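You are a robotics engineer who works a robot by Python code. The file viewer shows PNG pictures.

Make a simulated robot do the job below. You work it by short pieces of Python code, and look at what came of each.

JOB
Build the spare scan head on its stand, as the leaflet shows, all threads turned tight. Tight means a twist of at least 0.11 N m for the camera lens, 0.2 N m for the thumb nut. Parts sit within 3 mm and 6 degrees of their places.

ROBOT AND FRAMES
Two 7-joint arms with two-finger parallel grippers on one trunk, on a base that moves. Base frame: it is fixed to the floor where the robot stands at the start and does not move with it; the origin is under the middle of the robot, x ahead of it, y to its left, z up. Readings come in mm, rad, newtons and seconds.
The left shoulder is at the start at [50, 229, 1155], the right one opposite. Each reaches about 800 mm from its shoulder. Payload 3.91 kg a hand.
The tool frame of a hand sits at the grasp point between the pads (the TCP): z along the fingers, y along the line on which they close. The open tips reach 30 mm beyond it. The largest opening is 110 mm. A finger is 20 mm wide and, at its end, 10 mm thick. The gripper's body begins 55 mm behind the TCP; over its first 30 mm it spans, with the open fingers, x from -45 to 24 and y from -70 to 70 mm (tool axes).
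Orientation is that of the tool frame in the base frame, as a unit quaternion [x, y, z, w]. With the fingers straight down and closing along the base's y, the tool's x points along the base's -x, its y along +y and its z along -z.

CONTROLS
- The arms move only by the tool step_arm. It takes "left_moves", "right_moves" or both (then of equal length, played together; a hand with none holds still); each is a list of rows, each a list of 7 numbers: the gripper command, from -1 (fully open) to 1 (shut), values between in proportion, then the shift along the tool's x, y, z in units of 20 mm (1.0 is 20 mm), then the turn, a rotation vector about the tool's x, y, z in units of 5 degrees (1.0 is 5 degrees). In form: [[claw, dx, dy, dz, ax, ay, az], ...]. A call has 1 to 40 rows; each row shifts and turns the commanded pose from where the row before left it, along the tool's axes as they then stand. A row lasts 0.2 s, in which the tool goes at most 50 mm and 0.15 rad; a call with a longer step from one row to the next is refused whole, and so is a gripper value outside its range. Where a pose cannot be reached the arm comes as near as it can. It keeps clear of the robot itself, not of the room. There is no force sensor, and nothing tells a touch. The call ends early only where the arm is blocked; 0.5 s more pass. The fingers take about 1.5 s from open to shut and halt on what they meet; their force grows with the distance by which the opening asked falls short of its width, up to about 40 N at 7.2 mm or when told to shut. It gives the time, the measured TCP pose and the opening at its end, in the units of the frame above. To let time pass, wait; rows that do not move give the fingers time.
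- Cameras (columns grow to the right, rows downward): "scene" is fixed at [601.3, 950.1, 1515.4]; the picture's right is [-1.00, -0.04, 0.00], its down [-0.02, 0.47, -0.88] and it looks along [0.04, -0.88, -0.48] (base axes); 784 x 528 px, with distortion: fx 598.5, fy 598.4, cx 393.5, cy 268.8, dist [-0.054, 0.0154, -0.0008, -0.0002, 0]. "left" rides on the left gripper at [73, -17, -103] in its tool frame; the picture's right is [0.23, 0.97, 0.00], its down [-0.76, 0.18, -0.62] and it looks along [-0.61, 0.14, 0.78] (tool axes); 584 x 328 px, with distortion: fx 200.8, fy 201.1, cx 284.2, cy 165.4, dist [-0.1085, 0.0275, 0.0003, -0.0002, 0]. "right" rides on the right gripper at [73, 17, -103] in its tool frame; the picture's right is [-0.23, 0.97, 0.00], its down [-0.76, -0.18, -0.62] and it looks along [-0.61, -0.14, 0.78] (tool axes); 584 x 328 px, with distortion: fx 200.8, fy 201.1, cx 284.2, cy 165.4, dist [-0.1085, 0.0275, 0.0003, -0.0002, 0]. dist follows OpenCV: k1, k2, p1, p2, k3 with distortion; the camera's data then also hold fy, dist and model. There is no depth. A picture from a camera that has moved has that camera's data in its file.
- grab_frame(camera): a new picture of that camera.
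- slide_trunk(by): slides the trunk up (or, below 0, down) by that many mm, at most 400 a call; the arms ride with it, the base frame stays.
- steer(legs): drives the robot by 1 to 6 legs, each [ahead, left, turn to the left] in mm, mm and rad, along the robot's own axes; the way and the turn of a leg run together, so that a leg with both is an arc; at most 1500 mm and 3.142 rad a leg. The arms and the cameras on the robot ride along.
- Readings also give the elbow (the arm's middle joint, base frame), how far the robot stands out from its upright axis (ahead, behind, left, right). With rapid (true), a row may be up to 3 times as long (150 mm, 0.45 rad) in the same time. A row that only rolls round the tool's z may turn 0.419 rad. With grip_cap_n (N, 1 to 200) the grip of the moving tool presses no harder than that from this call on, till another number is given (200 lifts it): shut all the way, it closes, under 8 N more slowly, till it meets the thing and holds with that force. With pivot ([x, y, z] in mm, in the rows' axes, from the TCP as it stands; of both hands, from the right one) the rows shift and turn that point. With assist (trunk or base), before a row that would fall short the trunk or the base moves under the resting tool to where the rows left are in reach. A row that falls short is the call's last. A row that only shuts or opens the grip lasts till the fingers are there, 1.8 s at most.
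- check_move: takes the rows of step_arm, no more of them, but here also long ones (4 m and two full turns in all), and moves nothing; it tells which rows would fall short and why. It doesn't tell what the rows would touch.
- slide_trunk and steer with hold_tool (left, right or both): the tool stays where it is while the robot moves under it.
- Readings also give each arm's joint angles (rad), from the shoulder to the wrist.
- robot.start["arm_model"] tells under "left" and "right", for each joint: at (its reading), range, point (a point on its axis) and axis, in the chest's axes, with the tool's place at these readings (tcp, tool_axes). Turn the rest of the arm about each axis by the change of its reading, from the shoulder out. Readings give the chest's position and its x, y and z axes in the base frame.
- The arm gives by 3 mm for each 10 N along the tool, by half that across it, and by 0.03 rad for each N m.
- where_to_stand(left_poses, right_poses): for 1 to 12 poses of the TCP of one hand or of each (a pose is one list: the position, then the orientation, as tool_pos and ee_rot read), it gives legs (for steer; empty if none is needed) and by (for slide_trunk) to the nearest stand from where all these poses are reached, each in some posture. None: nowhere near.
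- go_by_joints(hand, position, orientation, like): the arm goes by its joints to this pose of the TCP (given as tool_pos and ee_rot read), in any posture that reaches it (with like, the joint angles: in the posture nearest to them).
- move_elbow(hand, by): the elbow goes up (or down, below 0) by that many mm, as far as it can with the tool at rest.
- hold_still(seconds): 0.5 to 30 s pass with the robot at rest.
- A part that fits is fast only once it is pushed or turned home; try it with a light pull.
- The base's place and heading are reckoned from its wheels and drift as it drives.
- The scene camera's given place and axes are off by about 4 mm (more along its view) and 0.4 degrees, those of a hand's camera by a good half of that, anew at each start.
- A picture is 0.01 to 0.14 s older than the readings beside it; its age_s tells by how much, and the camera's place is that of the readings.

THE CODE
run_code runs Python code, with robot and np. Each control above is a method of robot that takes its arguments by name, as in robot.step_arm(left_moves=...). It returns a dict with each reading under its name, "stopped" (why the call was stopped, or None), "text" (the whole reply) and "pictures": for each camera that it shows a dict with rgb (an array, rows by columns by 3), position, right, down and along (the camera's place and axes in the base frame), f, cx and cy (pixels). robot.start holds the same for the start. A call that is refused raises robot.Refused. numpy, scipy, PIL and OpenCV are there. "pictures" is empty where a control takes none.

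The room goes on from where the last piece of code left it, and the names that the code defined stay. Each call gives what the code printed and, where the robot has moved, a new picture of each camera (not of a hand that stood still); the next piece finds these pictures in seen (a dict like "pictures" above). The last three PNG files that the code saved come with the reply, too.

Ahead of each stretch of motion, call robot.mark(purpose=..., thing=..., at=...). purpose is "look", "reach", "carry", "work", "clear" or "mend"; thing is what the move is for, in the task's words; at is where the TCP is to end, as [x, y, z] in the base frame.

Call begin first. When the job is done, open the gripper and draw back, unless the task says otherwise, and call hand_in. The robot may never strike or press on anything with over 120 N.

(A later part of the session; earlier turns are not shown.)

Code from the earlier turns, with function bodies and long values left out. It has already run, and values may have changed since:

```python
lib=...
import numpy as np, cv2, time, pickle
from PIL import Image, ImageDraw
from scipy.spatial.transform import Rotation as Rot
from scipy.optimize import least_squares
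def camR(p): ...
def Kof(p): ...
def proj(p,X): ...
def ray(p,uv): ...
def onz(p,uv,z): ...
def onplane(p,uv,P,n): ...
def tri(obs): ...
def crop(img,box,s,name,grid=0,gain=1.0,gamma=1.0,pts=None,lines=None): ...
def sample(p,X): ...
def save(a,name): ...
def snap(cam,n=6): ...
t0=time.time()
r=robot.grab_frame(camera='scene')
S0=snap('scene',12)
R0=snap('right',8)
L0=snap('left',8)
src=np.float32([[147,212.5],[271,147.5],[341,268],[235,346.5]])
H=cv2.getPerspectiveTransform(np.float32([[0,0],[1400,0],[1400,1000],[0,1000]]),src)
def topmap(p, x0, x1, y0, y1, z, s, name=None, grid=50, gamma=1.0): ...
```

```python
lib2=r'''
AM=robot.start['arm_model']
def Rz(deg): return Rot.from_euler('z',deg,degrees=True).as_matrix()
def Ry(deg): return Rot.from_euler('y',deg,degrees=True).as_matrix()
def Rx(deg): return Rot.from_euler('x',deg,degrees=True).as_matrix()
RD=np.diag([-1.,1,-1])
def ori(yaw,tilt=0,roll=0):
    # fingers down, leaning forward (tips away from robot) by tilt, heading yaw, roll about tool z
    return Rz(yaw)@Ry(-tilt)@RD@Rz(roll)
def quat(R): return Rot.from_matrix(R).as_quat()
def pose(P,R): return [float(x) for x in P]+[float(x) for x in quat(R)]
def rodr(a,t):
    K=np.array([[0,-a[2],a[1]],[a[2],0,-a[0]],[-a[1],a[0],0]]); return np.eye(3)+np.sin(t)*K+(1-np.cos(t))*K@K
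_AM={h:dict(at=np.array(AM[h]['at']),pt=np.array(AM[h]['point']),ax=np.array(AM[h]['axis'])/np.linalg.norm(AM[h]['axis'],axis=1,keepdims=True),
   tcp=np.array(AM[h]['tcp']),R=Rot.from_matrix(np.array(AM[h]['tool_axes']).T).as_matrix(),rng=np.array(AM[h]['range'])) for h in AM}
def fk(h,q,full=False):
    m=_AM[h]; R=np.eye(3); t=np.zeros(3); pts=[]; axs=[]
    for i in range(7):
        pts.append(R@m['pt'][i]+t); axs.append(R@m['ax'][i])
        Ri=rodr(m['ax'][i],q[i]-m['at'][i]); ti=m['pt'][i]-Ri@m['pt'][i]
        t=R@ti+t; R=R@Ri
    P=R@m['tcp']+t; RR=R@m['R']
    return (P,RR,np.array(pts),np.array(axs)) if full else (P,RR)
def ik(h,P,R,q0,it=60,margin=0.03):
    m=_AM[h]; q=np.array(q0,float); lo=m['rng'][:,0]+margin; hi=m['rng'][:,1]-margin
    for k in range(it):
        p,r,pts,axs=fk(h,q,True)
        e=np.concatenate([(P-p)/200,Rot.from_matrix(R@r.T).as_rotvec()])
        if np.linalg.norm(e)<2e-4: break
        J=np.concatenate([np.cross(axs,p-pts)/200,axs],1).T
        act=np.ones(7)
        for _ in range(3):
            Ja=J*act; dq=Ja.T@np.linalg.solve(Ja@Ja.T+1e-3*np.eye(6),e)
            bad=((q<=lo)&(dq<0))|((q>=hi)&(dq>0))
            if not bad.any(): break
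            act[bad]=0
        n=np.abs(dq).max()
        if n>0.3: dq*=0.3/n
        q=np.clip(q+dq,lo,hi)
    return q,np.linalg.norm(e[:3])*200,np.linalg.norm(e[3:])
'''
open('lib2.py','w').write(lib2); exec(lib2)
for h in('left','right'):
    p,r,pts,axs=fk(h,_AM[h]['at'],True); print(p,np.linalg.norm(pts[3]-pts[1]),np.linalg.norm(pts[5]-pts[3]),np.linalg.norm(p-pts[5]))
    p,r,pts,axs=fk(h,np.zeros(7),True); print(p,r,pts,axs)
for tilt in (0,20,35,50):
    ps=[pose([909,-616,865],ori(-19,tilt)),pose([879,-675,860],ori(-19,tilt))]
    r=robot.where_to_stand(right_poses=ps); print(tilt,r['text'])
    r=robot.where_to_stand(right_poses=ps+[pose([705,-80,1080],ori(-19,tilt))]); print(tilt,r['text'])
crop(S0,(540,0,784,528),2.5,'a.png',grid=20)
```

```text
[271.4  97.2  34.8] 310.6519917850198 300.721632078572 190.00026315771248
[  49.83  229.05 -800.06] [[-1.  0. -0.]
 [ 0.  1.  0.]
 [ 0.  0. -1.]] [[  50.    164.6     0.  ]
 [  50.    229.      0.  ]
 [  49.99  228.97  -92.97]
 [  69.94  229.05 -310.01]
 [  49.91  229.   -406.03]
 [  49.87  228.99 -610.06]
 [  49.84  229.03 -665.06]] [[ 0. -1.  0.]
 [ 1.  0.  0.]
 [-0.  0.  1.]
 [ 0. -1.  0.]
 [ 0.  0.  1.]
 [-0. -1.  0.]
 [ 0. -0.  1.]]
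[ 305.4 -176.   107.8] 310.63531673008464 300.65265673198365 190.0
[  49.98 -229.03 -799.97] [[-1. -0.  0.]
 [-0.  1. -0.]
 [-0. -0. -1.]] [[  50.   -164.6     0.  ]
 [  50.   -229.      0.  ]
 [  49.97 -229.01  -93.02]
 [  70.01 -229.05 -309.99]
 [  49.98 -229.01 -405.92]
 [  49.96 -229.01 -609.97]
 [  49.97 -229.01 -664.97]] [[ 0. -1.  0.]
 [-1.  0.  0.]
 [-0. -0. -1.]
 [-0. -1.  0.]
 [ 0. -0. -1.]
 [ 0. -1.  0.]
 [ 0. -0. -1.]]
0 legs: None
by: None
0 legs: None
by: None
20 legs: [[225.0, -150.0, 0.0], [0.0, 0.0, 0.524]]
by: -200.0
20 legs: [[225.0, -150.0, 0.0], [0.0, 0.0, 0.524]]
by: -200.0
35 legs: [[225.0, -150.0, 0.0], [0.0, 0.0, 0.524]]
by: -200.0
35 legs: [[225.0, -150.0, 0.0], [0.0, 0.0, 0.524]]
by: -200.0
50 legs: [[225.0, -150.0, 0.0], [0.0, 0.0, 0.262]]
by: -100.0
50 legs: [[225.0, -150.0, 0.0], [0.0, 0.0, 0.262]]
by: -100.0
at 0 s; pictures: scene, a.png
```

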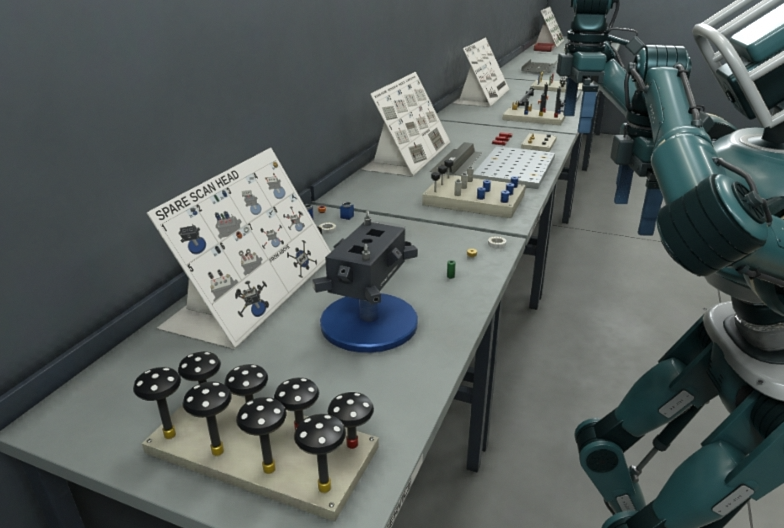

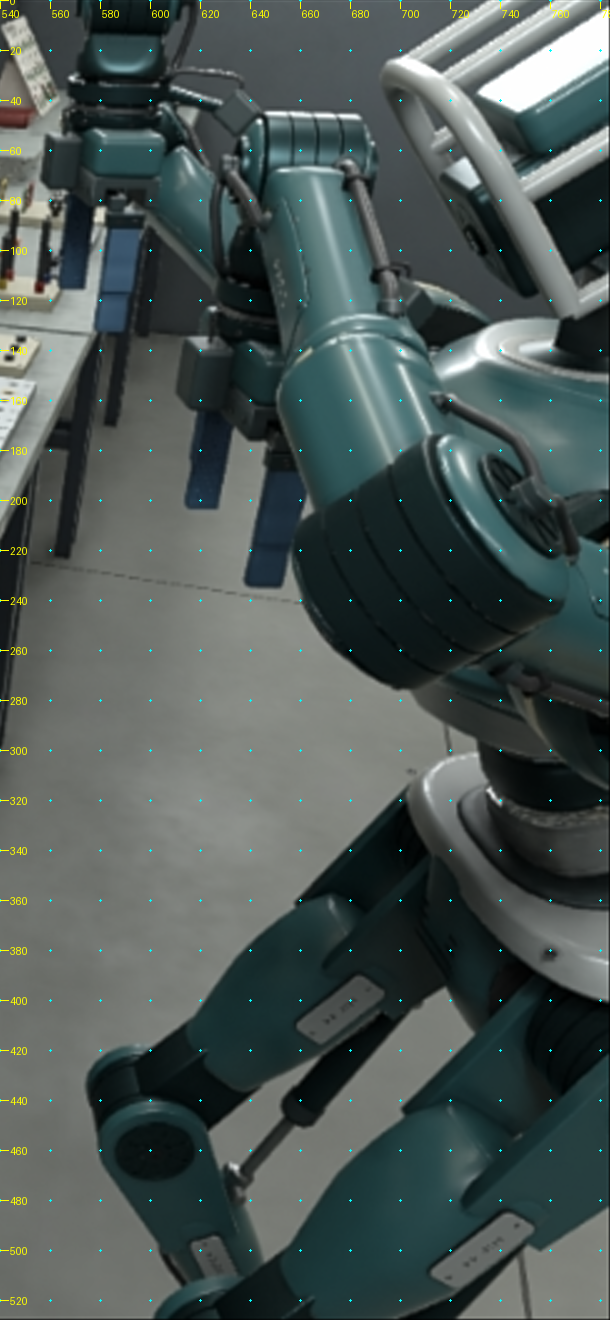

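```python
U=np.array([np.cos(np.radians(-19.5)),np.sin(np.radians(-19.5)),0]); V=np.array([-U[1],U[0],0])
def uv_(P): P=np.asarray(P); return np.stack([P@U,P@V,P[...,2]],-1)
print('waist front',onplane(S0,[[703,320],[710,345],[760,395],[740,302]],[0,0,0],[0,1,0]))
for y in(-130,-100,-70): print('knee',y,onplane(S0,[[575,435],[601,460],[660,362],[700,320]],[0,y,0],[0,1,0]))
for y in(130,100,70): print('kneeL',y,onplane(S0,[[602,525],[650,485],[715,440],[745,400]],[0,y,0],[0,1,0]))
print('legs',uv_(onz(S0,[[473,470],[488,448],[534,308],[541,297],[565,222]],0)))
print('edge',uv_(onz(S0,[[525,238],[385,527],[0,432],[311,202]],835)))
print('edgeR',uv_(onz(R0,[[165,87],[508,129],[330,103]],835)))
crop(S0,(400,240,600,528),4,'a.png',grid=20,gamma=0.6)
crop(R0,(120,0,520,140),3.4,'b.png',grid=20,gamma=0.6)
crop(L0,(0,0,400,200),3.4,'c.png',grid=20,gamma=0.6)
```

```text
waist front [[  59.34    0.    905.11]
 [  31.6     0.    848.42]
 [-101.75    0.    727.47]
 [   0.61    0.    945.86]]
knee -130 [[ 208.97 -130.    486.93]
 [ 132.44 -130.    405.61]
 [  53.07 -130.    708.93]
 [  -8.4  -130.    821.47]]
knee -100 [[ 219.86 -100.    515.5 ]
 [ 145.46 -100.    436.44]
 [  68.29 -100.    731.33]
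 [   8.53 -100.    840.74]]
knee -70 [[230.76 -70.   544.06]
 [158.48 -70.   467.26]
 [ 83.52 -70.   753.73]
 [ 25.47 -70.   860.02]]
kneeL 130 [[211.42 130.   490.19]
 [139.41 130.   608.38]
 [ 45.35 130.   728.14]
 [ 17.55 130.   823.56]]
kneeL 100 [[197.16 100.   452.69]
 [122.51 100.   575.2 ]
 [ 25.01 100.   699.34]
 [ -3.81 100.   798.25]]
kneeL 70 [[182.89  70.   415.19]
 [105.61  70.   542.02]
 [  4.67  70.   670.54]
 [-25.16  70.   772.94]]
legs [[  530.06  -308.42     0.  ]
 [  508.31  -423.5      0.  ]
 [  525.35 -1391.45     0.  ]
 [  511.51 -1506.18     0.  ]
 [  525.39 -2478.96     0.  ]]
edge [[ 458.38 -361.87  835.  ]
 [ 458.32  606.12  835.  ]
 [1101.32  679.19  835.  ]
 [1107.33 -374.06  835.  ]]
edgeR [[ 461.79 -373.62  835.  ]
 [ 461.78  681.53  835.  ]
 [ 461.84   75.85  835.  ]]
at 0 s; pictures: a.png, b.png, c.png
```

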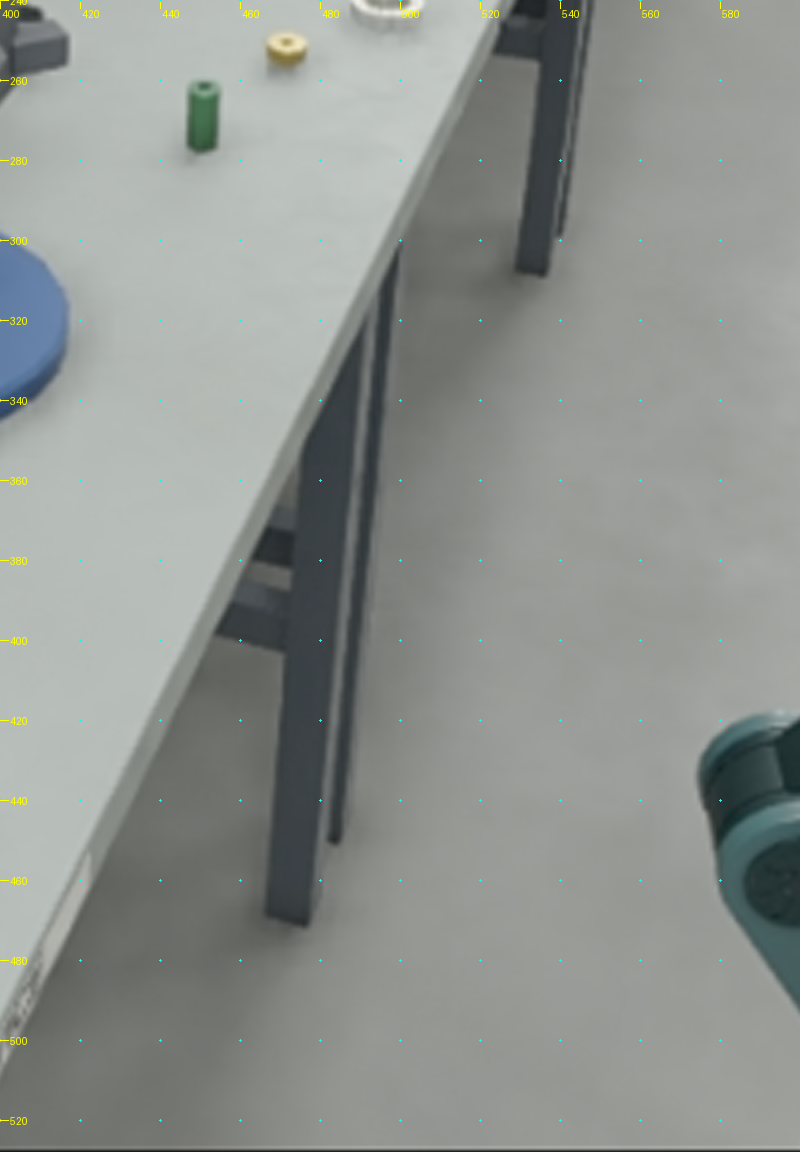

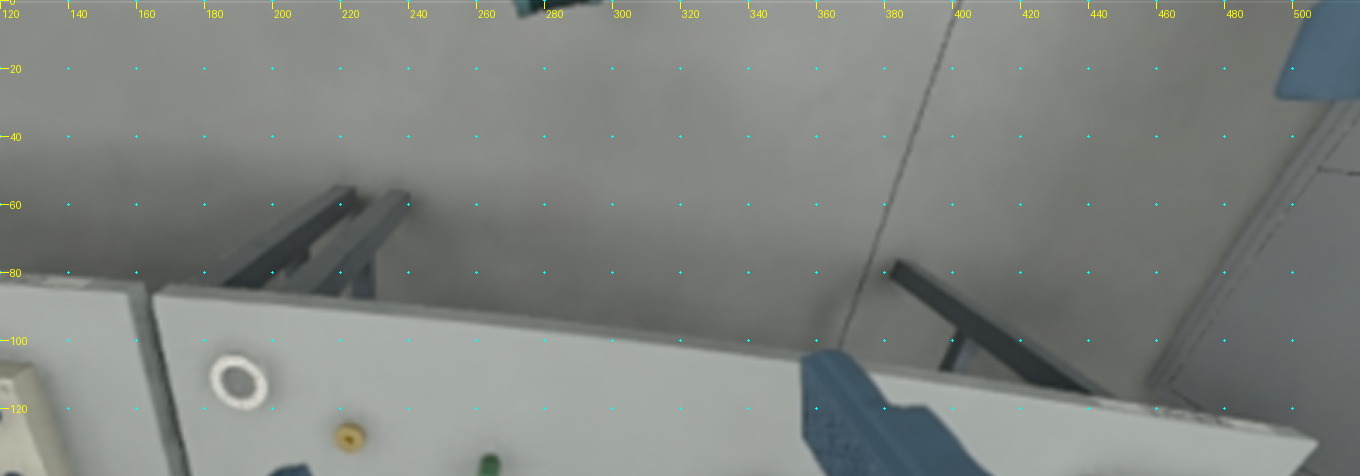

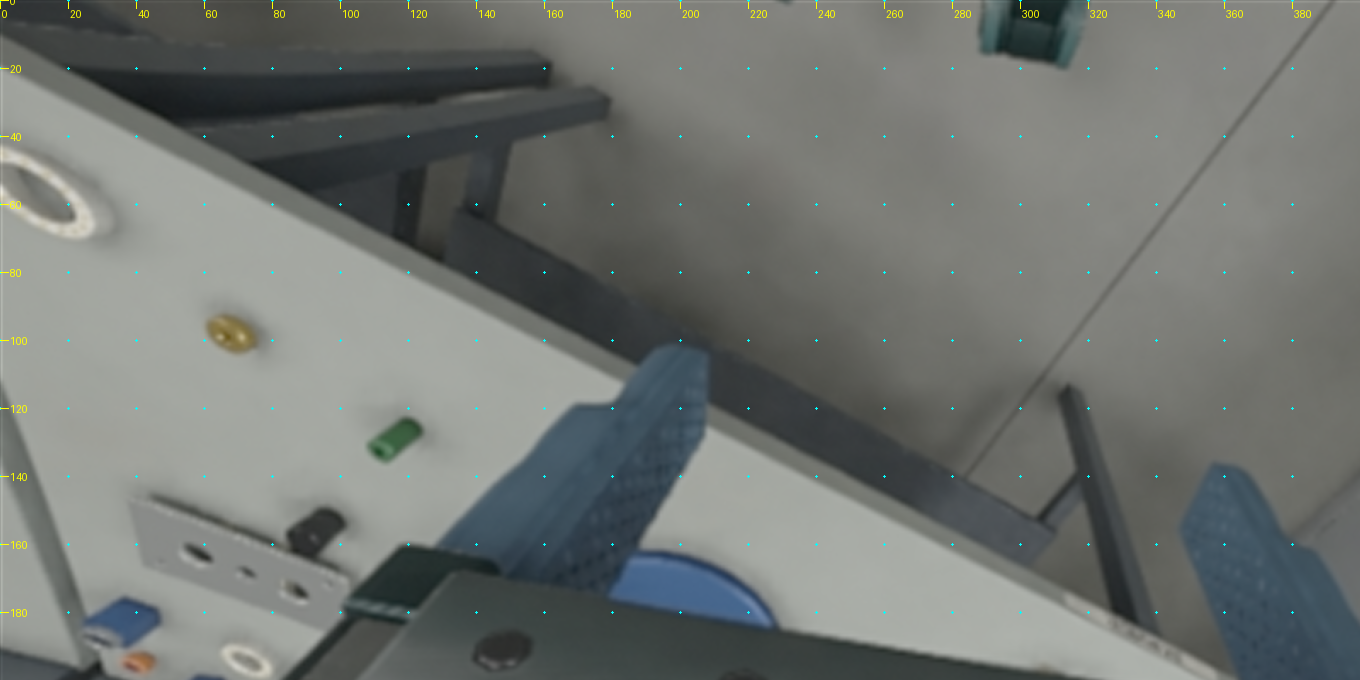

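```python
rng=np.random.default_rng(0)
def best_ik(h,P,R,n=12,q0=None):
    m=_AM[h]; best=None
    for i in range(n):
        q=(m['at'] if q0 is None else q0)+rng.normal(0,0.6,7)*(i>0); q=np.clip(q,m['rng'][:,0],m['rng'][:,1])
        q,ep,er=ik(h,P,R,q,margin=0.1)
        mg=np.minimum(q-m['rng'][:,0],m['rng'][:,1]-q).min()
        sc=(ep<0.5 and er<0.005,mg if ep<0.5 else -ep)
        if best is None or sc>best[0]: best=(sc,q)
    return best
def tochest(P,R,b,hd,dz): return Rz(-hd)@(np.array(P,float)-[b[0],b[1],1155+dz]),Rz(-hd)@R
targets=dict(cam1=([801,-640,870],ori(-20,20)),cam2=([909,-616,870],ori(-20,25)),cap=([879,-675,865],ori(-25,25)),ring2=([846,-551,865],ori(-20,0)),
  lens2=([870,-490,870],ori(-20)),laser=([520,-291,880],ori(-20)),nut=([461,-400,865],ori(-20)),ring1=([389,-472,865],ori(-40)),head=([705,-80,1120],ori(0)),plate=([694,-474,870],ori(-20)))
for (u,v,hd) in [(285,0,10),(270,-40,20),(280,40,20)]:
    b=u*U+v*V; print('stand',b,hd)
    for n,(P,R) in targets.items():
        out=[]
        for dz in (-60,0,60,125):
            p,r=tochest(P,R,b,hd,dz); sc,q=best_ik('right',p,r,5); out.append(f"{'ok' if sc[0] else '--'} {sc[1]:.2f}")
        p,r=tochest(P,R,b,hd,0)
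        w=robot.where_to_stand(right_poses=[pose(p+[0,0,1155],r)])
        print(n,out,w['text'].replace('\n',' '))
```

```text
stand [268.65 -95.13   0.  ] 10
cam1 ['ok 0.30', 'ok 0.32', 'ok 0.32', 'ok 0.58'] legs: [] by: -100.0
cam2 ['ok 0.26', 'ok 0.25', 'ok 0.20', '-- -2.68'] legs: [[75.0, -75.0, 0.0]] by: 0.0
cap ['ok 0.21', 'ok 0.19', 'ok 0.12', '-- -6.68'] legs: [[75.0, -75.0, 0.0]] by: 0.0
ring2 ['ok 0.51', 'ok 0.27', 'ok 0.23', 'ok 0.13'] legs: [[75.0, -75.0, 0.0]] by: 0.0
lens2 ['ok 0.43', 'ok 0.41', 'ok 0.36', 'ok 0.26'] legs: [[75.0, 0.0, 0.0]] by: 0.0
laser ['-- -47.04', '-- -38.68', '-- -22.67', 'ok 0.14'] legs: [] by: 100.0
nut ['-- -59.90', '-- -48.89', '-- -30.09', 'ok 0.13'] legs: [] by: 100.0
ring1 ['-- -48.07', '-- -35.84', '-- -17.31', '-- -0.97'] legs: [] by: 100.0
head ['ok 0.37', 'ok 0.54', 'ok 0.51', 'ok 0.55'] legs: [] by: 0.0
plate ['ok 0.54', 'ok 0.60', 'ok 0.69', 'ok 0.55'] legs: [] by: 0.0
stand [ 241.16 -127.83    0.  ] 20
cam1 ['ok 0.33', 'ok 0.39', 'ok 0.41', 'ok 0.39'] legs: [] by: 0.0
cam2 ['ok 0.34', 'ok 0.35', 'ok 0.31', 'ok 0.14'] legs: [[75.0, -75.0, 0.0]] by: 0.0
cap ['ok 0.30', 'ok 0.29', 'ok 0.23', 'ok 0.10'] legs: [[75.0, -75.0, 0.0]] by: 0.0
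ring2 ['ok 0.43', 'ok 0.34', 'ok 0.30', 'ok 0.23'] legs: [[0.0, -75.0, 0.0]] by: 0.0
lens2 ['ok 0.49', 'ok 0.47', 'ok 0.43', 'ok 0.34'] legs: [[75.0, 0.0, 0.0]] by: 0.0
laser ['-- -50.31', '-- -41.73', '-- -25.65', 'ok 0.13'] legs: [] by: 100.0
nut ['-- -67.89', '-- -56.22', '-- -37.21', 'ok 0.10'] legs: [] by: 100.0
ring1 ['-- -59.57', '-- -43.18', '-- -24.51', '-- -10.37'] legs: [] by: 100.0
head ['ok 0.38', 'ok 0.53', 'ok 0.55', 'ok 0.60'] legs: [] by: 0.0
plate ['ok 0.50', 'ok 0.55', 'ok 0.45', 'ok 0.76'] legs: [] by: 0.0
stand [277.29 -55.76   0.  ] 20
cam1 ['ok 0.11', 'ok 0.12', 'ok 0.10', '-- -4.18'] legs: [[0.0, -75.0, 0.0]] by: 0.0
cam2 ['ok 0.12', 'ok 0.10', '-- -1.80', 'ok 0.56'] legs: [[75.0, -75.0, 0.0]] by: 0.0
cap ['-- -2.82', '-- -3.83', '-- -6.56', '-- -13.30'] legs: [[75.0, -75.0, 0.0]] by: 0.0
ring2 ['ok 0.20', 'ok 0.18', 'ok 0.13', '-- -2.47'] legs: [[0.0, -75.0, 0.0]] by: 0.0
lens2 ['ok 0.35', 'ok 0.33', 'ok 0.30', 'ok 0.22'] legs: [[0.0, -75.0, 0.0]] by: 0.0
laser ['-- -68.36', '-- -58.22', '-- -41.61', '-- -9.07'] legs: [[-75.0, 75.0, 0.0]] by: 0.0
nut ['-- -50.56', '-- -38.59', '-- -20.01', '-- -1.75'] legs: [] by: 100.0
ring1 ['-- -43.40', '-- -8.19', 'ok 0.12', 'ok 0.11'] legs: [] by: 0.0
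head ['ok 0.36', 'ok 0.48', 'ok 0.51', 'ok 0.46'] legs: [] by: 0.0
plate ['ok 0.53', 'ok 0.57', 'ok 0.48', 'ok 0.42'] legs: [] by: 0.0
at 0 s; pictures: scene
```

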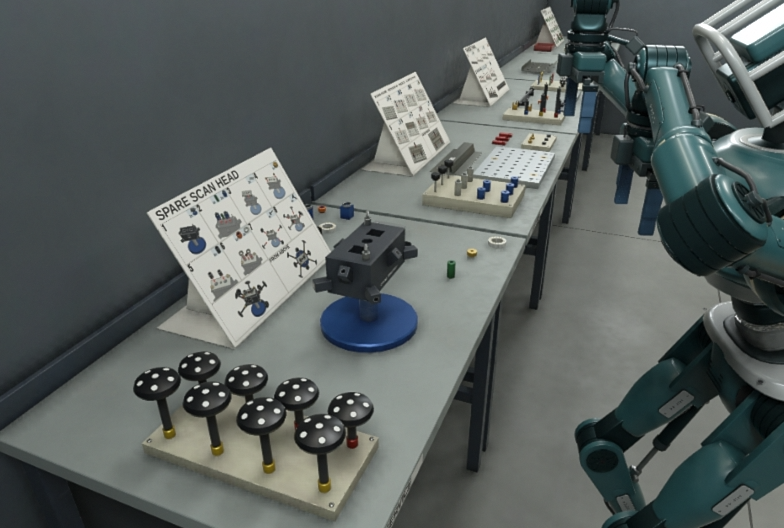

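```python
ST=dict(robot.start); LOG=[]; PICS={}
def upd(r):
    for k,v in r.items():
        if k!='pictures': ST[k]=v
    return r
def cur(h): return np.array(ST[h+'_tool_pos'],float),Rot.from_quat(ST[h+'_ee_rot']).as_matrix()
def look(cam,name,n=4):
    p=snap(cam,n); p['cam']=cam; p['name']=name; p['base']=list(ST['robot x, y, heading']); p['chest']=list(ST['chest position'])
    if cam!='scene': p['P'],p['R']=cur(cam); p['w']=ST[cam+'_width']; p['q']=list(ST[cam+'_joint angles'])
    PICS[name]=p; pickle.dump(p,open(f'pic_{name}.pkl','wb')); return p
for n,p,c in(('S0',S0,'scene'),('R0',R0,'right'),('L0',L0,'left')):
    p['cam']=c;p['name']=n;p['base']=list(ST['robot x, y, heading'])
    if c!='scene': p['P'],p['R']=cur(c); p['w']=110
    PICS[n]=p
b=255*U-50*V; th=np.radians(20)
A=np.array([[np.sin(th),-(1-np.cos(th))],[1-np.cos(th),np.sin(th)]])/th
leg=np.linalg.solve(A,b[:2]-[4.7,1.8]); print(b,leg)
robot.mark(purpose='reach',thing='camera module',at=[801,-640,870])
r=upd(robot.steer(legs=[[float(leg[0]),float(leg[1]),float(th)]])); print(r['text'])
R1=look('right','R1'); L1=look('left','L1'); S1=look('scene','S1')
crop(R1,(0,0,584,328),2.4,'a.png',grid=20,gamma=0.7)
crop(L1,(0,0,584,328),2.4,'b.png',grid=20,gamma=0.7)
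```

```text
[ 223.68 -132.25    0.  ] [ 193.36 -170.91]
t: 2.2
left_tool_pos: [439.7, 58.4, 1189.4]
left_ee_rot: [-0.183, 0.983, 0.001, 0.0]
left_width: 109.9
left_joint angles: [1.984, 0.553, -1.159, 2.086, 2.222, -1.897, 1.719]
left_elbow: [363.2, 326.2, 1273.2]
right_tool_pos: [569.7, -184.5, 1262.8]
right_ee_rot: [-0.183, 0.983, 0.0, 0.0]
right_width: 110.0
right_joint angles: [2.285, 0.768, -1.384, 1.864, -0.815, 2.011, -1.817]
right_elbow: [587.1, -450.7, 1312.1]
trunk travel left (down, up): [-375.0, 128.0]
robot x, y, heading: [222.5, -128.0, 0.37]
stands out: [362.0, 295.0, 444.0, 494.0]
chest position: [219.9, -129.3, 1154.9]
chest axes: [[0.9334, 0.3588, 0.0004], [-0.3588, 0.9334, -0.0002], [-0.0005, 0.0001, 1.0]]
at 2 s; pictures: scene, right, left, a.png, b.png
```

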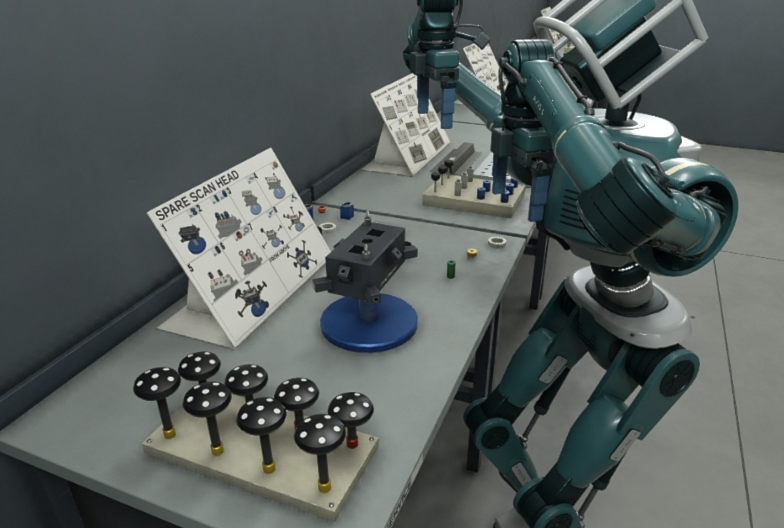

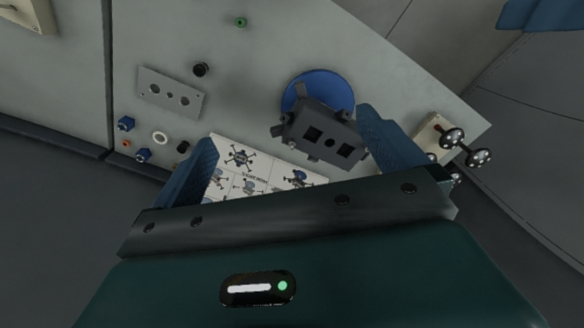

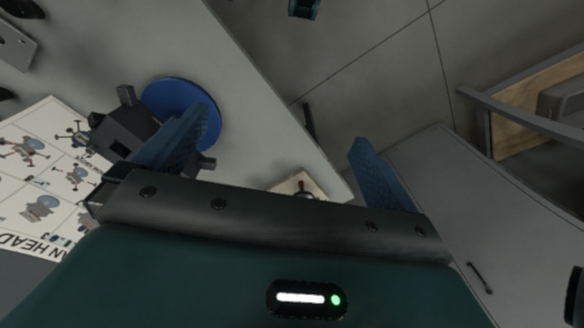

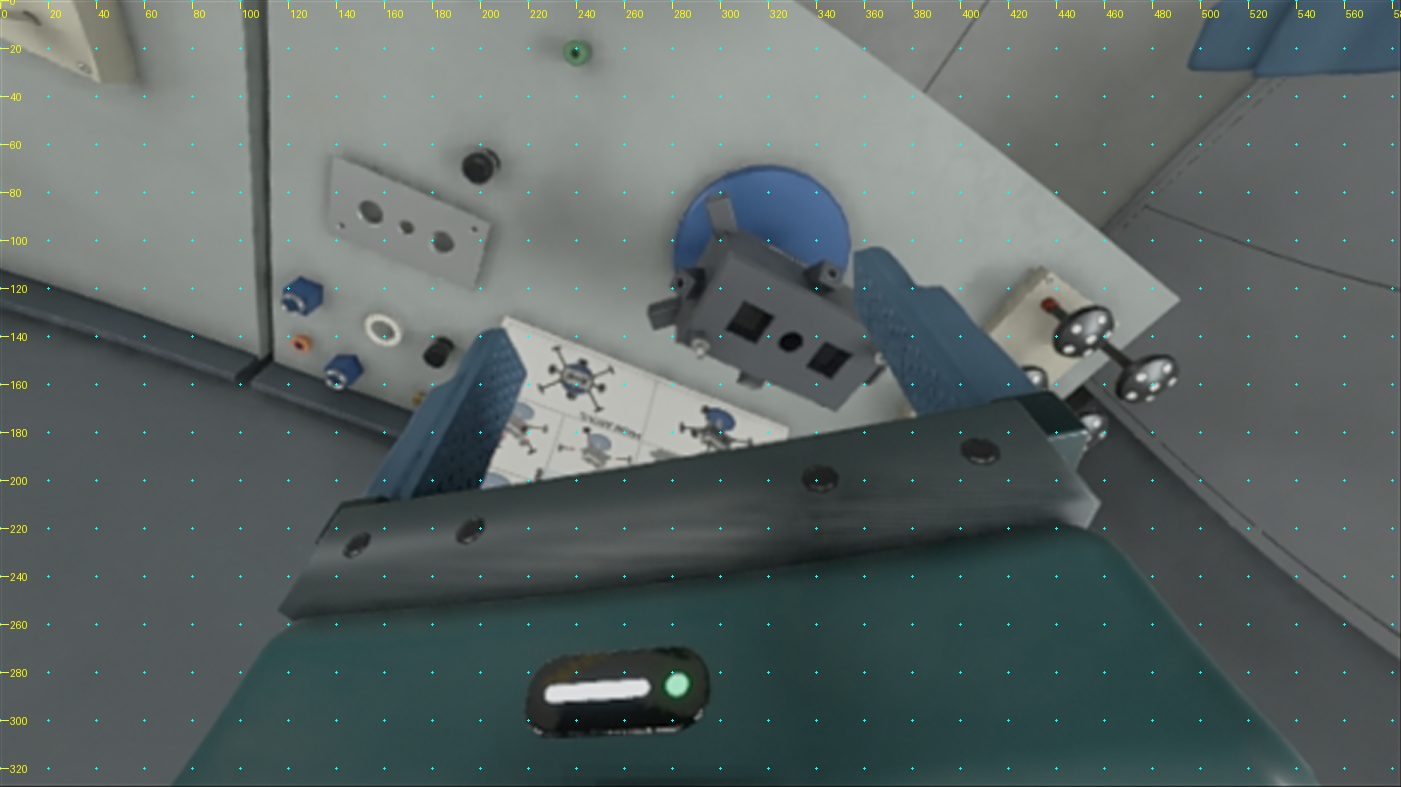

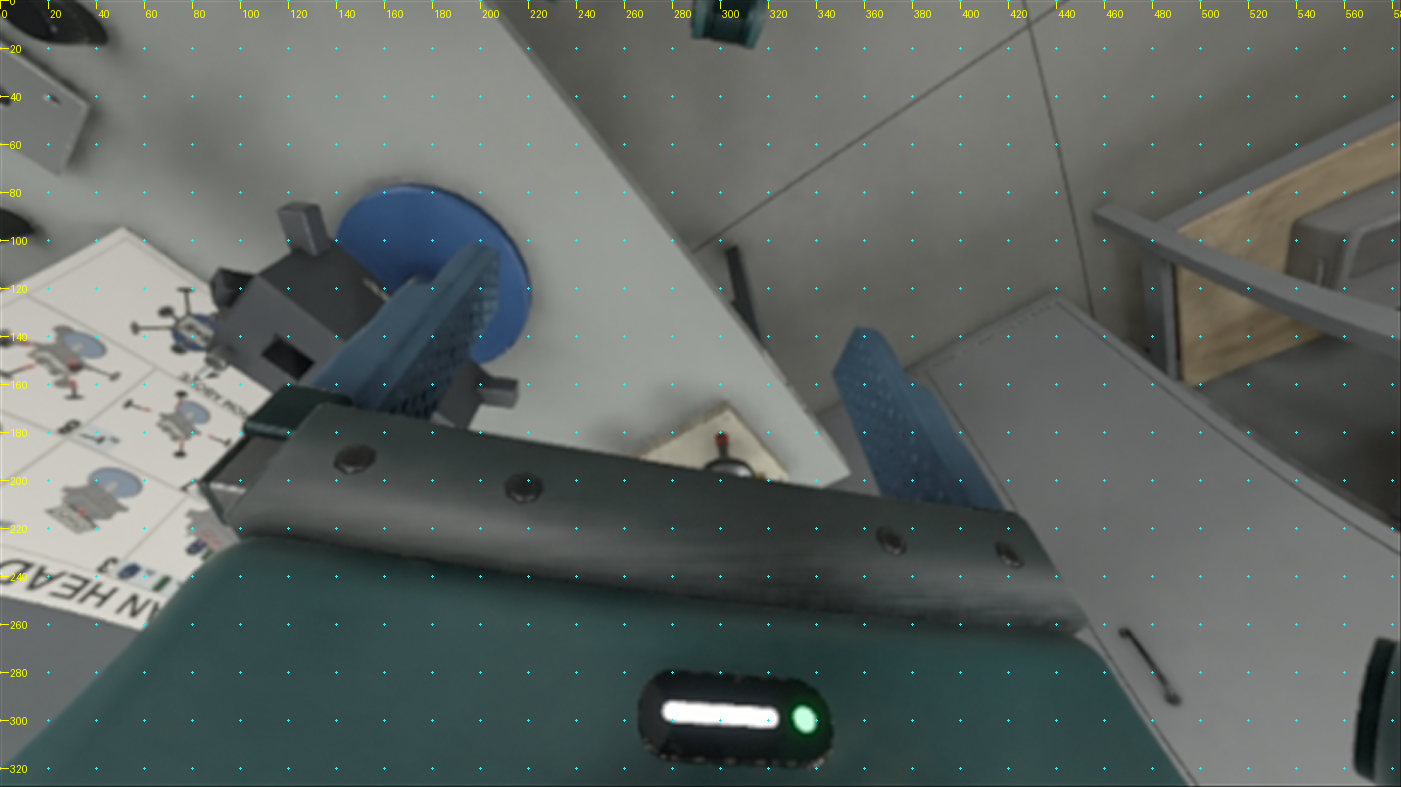

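```python
topmap(R1,450,1050,-750,50,845,1.7,'a.png',gamma=0.7)
crop(R1,(105,100,225,185),11,'b.png',grid=10,gamma=0.7)
crop(R1,(260,65,385,180),10,'c.png',grid=10,gamma=0.6)
print(onz(R1,[[174.5,166],[182,148],[159.5,137.5],[125.5,143],[140,158],[122,126]],850))
print(tri([(R1,(329.3,142.3)),(S0,(366,240.5))]))
```

```text
[[ 958.1  -507.32  850.  ]
 [ 878.86 -467.38  850.  ]
 [ 848.14 -533.25  850.  ]
 [ 883.2  -655.05  850.  ]
 [ 939.45 -623.45  850.  ]
 [ 820.73 -644.77  850.  ]]
(array([ 695.71,  -74.19, 1021.78]), array([[ 0.04, -0.14],
       [-0.12, -0.07]]))
at 2 s; pictures: a.png, b.png, c.png
```

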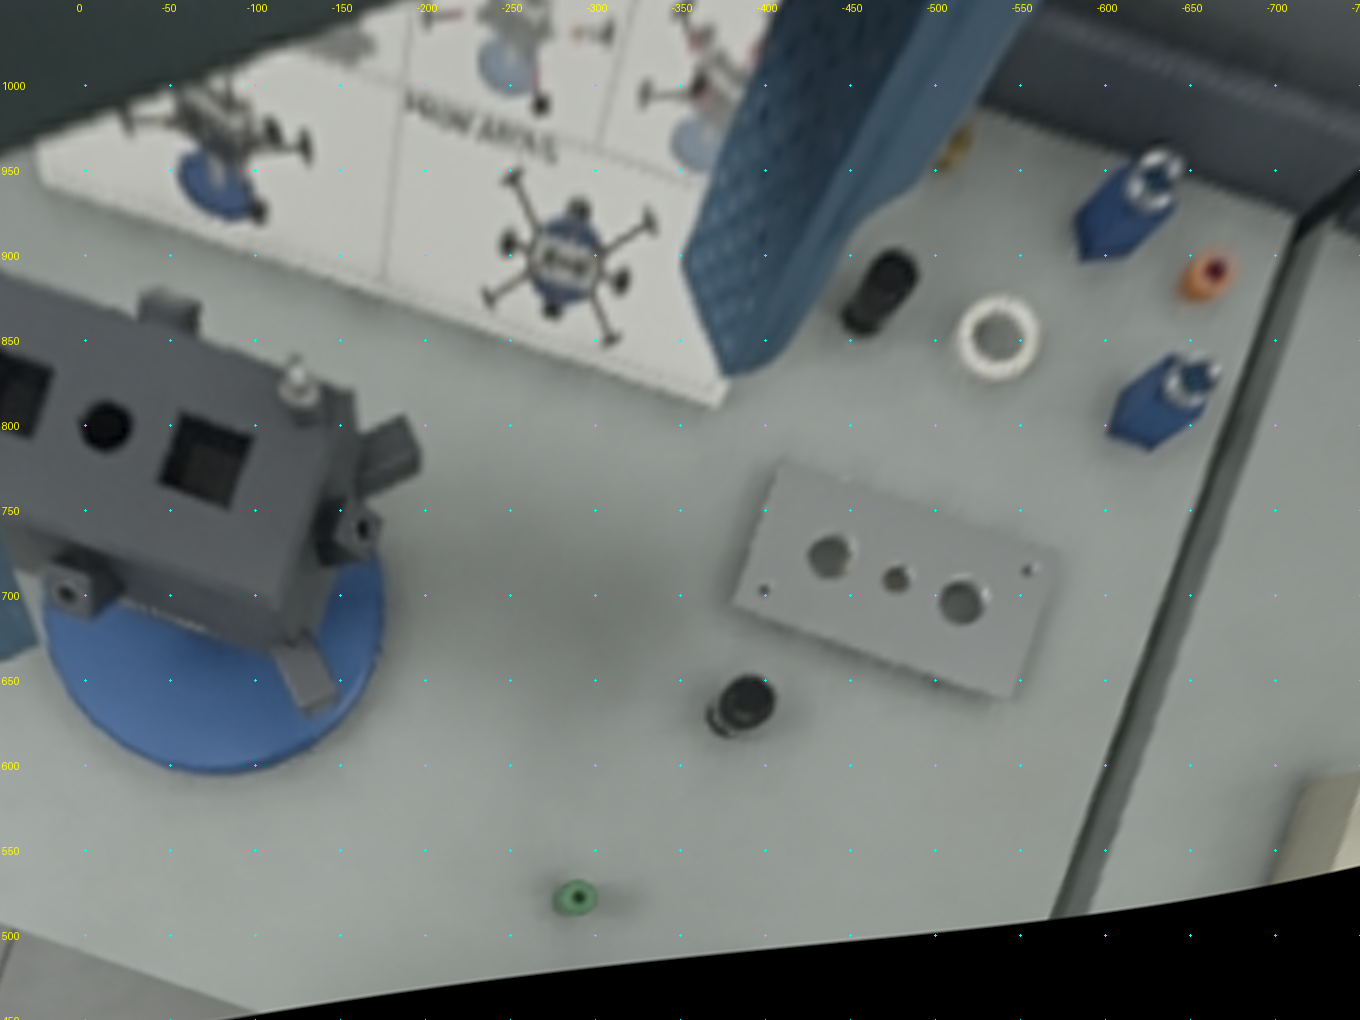

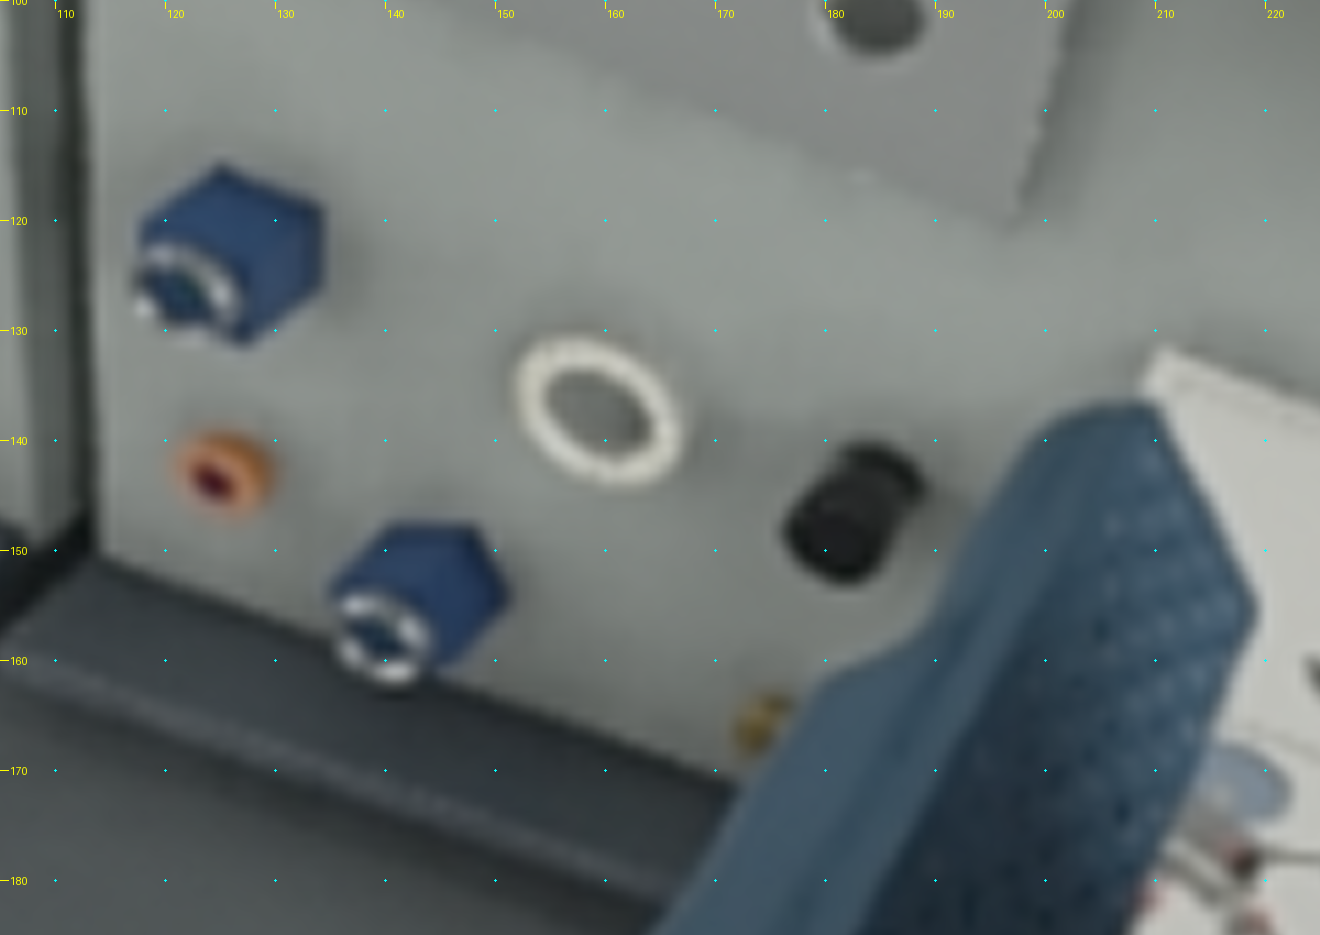

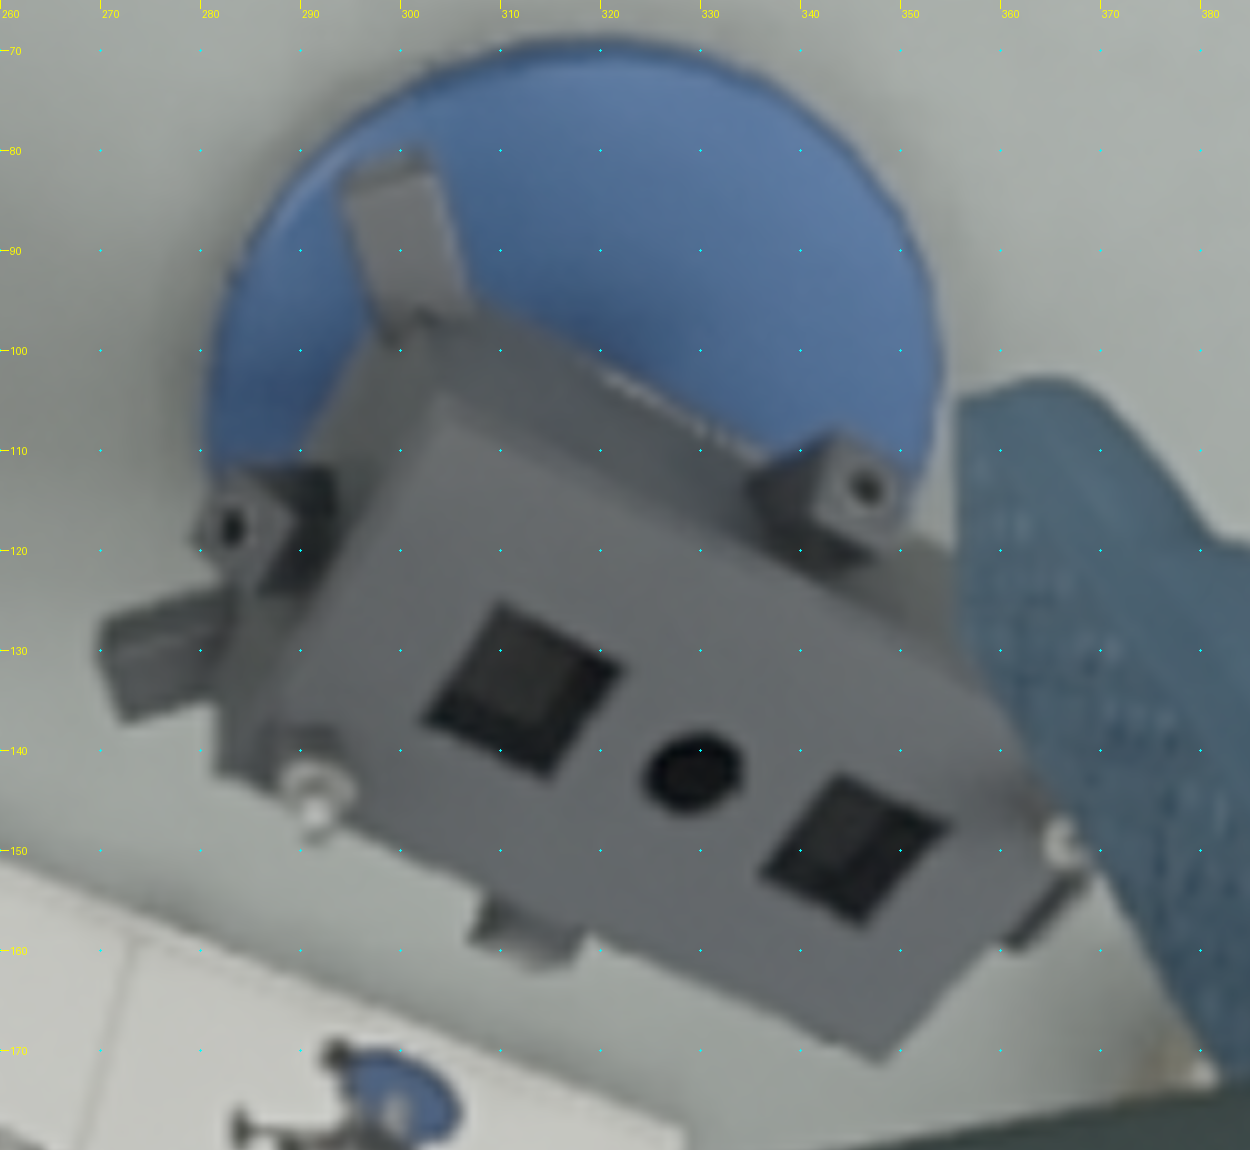

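```python
def tipl(w):
    L=[]
    for s in(-1,1):
        y=s*w/2
        L.append(np.array([[-10,y,-20],[-10,y,30],[10,y,30],[10,y,-20]],float))
        L.append(np.array([[-10,y,30],[-10,y+s*10,30],[10,y+s*10,30],[10,y,30]],float))
    return L
def tool2w(p,X): return p['P']+np.asarray(X)@p['R'].T
for p in (R0,R1,L0,L1):
    print(p['name'],p['R'].T@(p['position']-p['P']),(camR(p)@p['R']).round(4).tolist())
ls=[proj(R1,tool2w(R1,l)) for l in tipl(110)]
a=crop(R0,(170,125,240,195),10,None,grid=10,gamma=0.6,lines=ls); b=crop(R0,(340,90,410,160),10,None,grid=10,gamma=0.6,lines=ls)
ls=[proj(L1,tool2w(L1,l)) for l in tipl(110)]
c=crop(L0,(160,90,230,160),10,None,grid=10,gamma=0.6,lines=ls); d=crop(L0,(335,125,405,195),10,None,grid=10,gamma=0.6,lines=ls)
def tile(ims,cols,name):
    W=max(i.width for i in ims);H=max(i.height for i in ims); rows=(len(ims)+cols-1)//cols
    o=Image.new('RGB',(W*cols,H*rows))
    for k,i in enumerate(ims): o.paste(i,((k%cols)*W,(k//cols)*H))
    o.save(name)
tile([a,b,c,d],2,'a.png')
for n,o in dict(p1a=[(309.9,125.1),(384.3,230.7)],p1b=[(322.6,131.8),(379,236.5)],p1c=[(315,143),(365.5,234)],p1d=[(302,137),(370.8,228.3)],
   p2c=[(346.3,157.8),(347.5,250.8)],p2d=[(335.7,152.3),(353.8,244.6)],cFL=[(348,171.3),(325,256.8)],cNR=[(303.8,106),(404.4,228)],
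   stud=[(291.3,148),(367,210.5)],sockN=[(346.5,113.7),(397,252.3)]).items():
    X,e=tri([(R1,o[0]),(S0,o[1])]); print(n,X,uv_(X),e.ravel())
```

```text
R0 [  71.3   16.8 -104.4] [[-0.2265, 0.974, 0.0001], [-0.7623, -0.1772, -0.6225], [-0.6063, -0.1411, 0.7826]]
R1 [  73.18   17.29 -104.1 ] [[-0.2269, 0.9739, -0.0001], [-0.7612, -0.1775, -0.6238], [-0.6076, -0.1415, 0.7816]]
L0 [  72.43  -16.75 -104.53] [[0.2262, 0.9741, 0.0004], [-0.7624, 0.1773, -0.6223], [-0.6063, 0.1405, 0.7827]]
L1 [  72.16  -16.64 -104.16] [[0.2262, 0.9741, 0.001], [-0.7622, 0.1776, -0.6225], [-0.6066, 0.14, 0.7826]]
p1a [ 663.69 -121.41 1021.26] [ 666.15  107.1  1021.26] [ 0.07 -0.26 -0.25 -0.13]
p1b [ 673.09  -93.83 1021.86] [ 665.81  136.23 1021.86] [ 0.18 -0.65 -0.6  -0.31]
p1c [ 699.88 -102.85 1022.52] [ 694.07  136.68 1022.52] [ 0.18 -0.65 -0.56 -0.33]
p1d [ 691.22 -131.39 1021.52] [ 695.44  106.88 1021.52] [ 0.1  -0.35 -0.32 -0.18]
p2c [ 726.42  -27.44 1023.04] [ 693.91  216.62 1023.04] [ 0.15 -0.52 -0.4  -0.25]
p2d [ 717.07  -54.24 1022.49] [ 694.05  188.23 1022.49] [ 0.06 -0.2  -0.16 -0.1 ]
cFL [ 765.38   -8.98 1019.29] [ 724.47  247.02 1019.29] [ 0.13 -0.47 -0.31 -0.22]
cNR [ 626.59 -140.08 1020.15] [ 637.4    77.12 1020.15] [ 0.33 -1.16 -1.28 -0.51]
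stud [ 700.2  -152.18 1051.16] [ 710.84   90.28 1051.16] [ 0.15 -0.54 -0.5  -0.33]
sockN [ 635.94  -53.78 1008.12] [ 617.42  161.58 1008.12] [ 0.04 -0.12 -0.12 -0.05]
at 2 s; pictures: a.png
```

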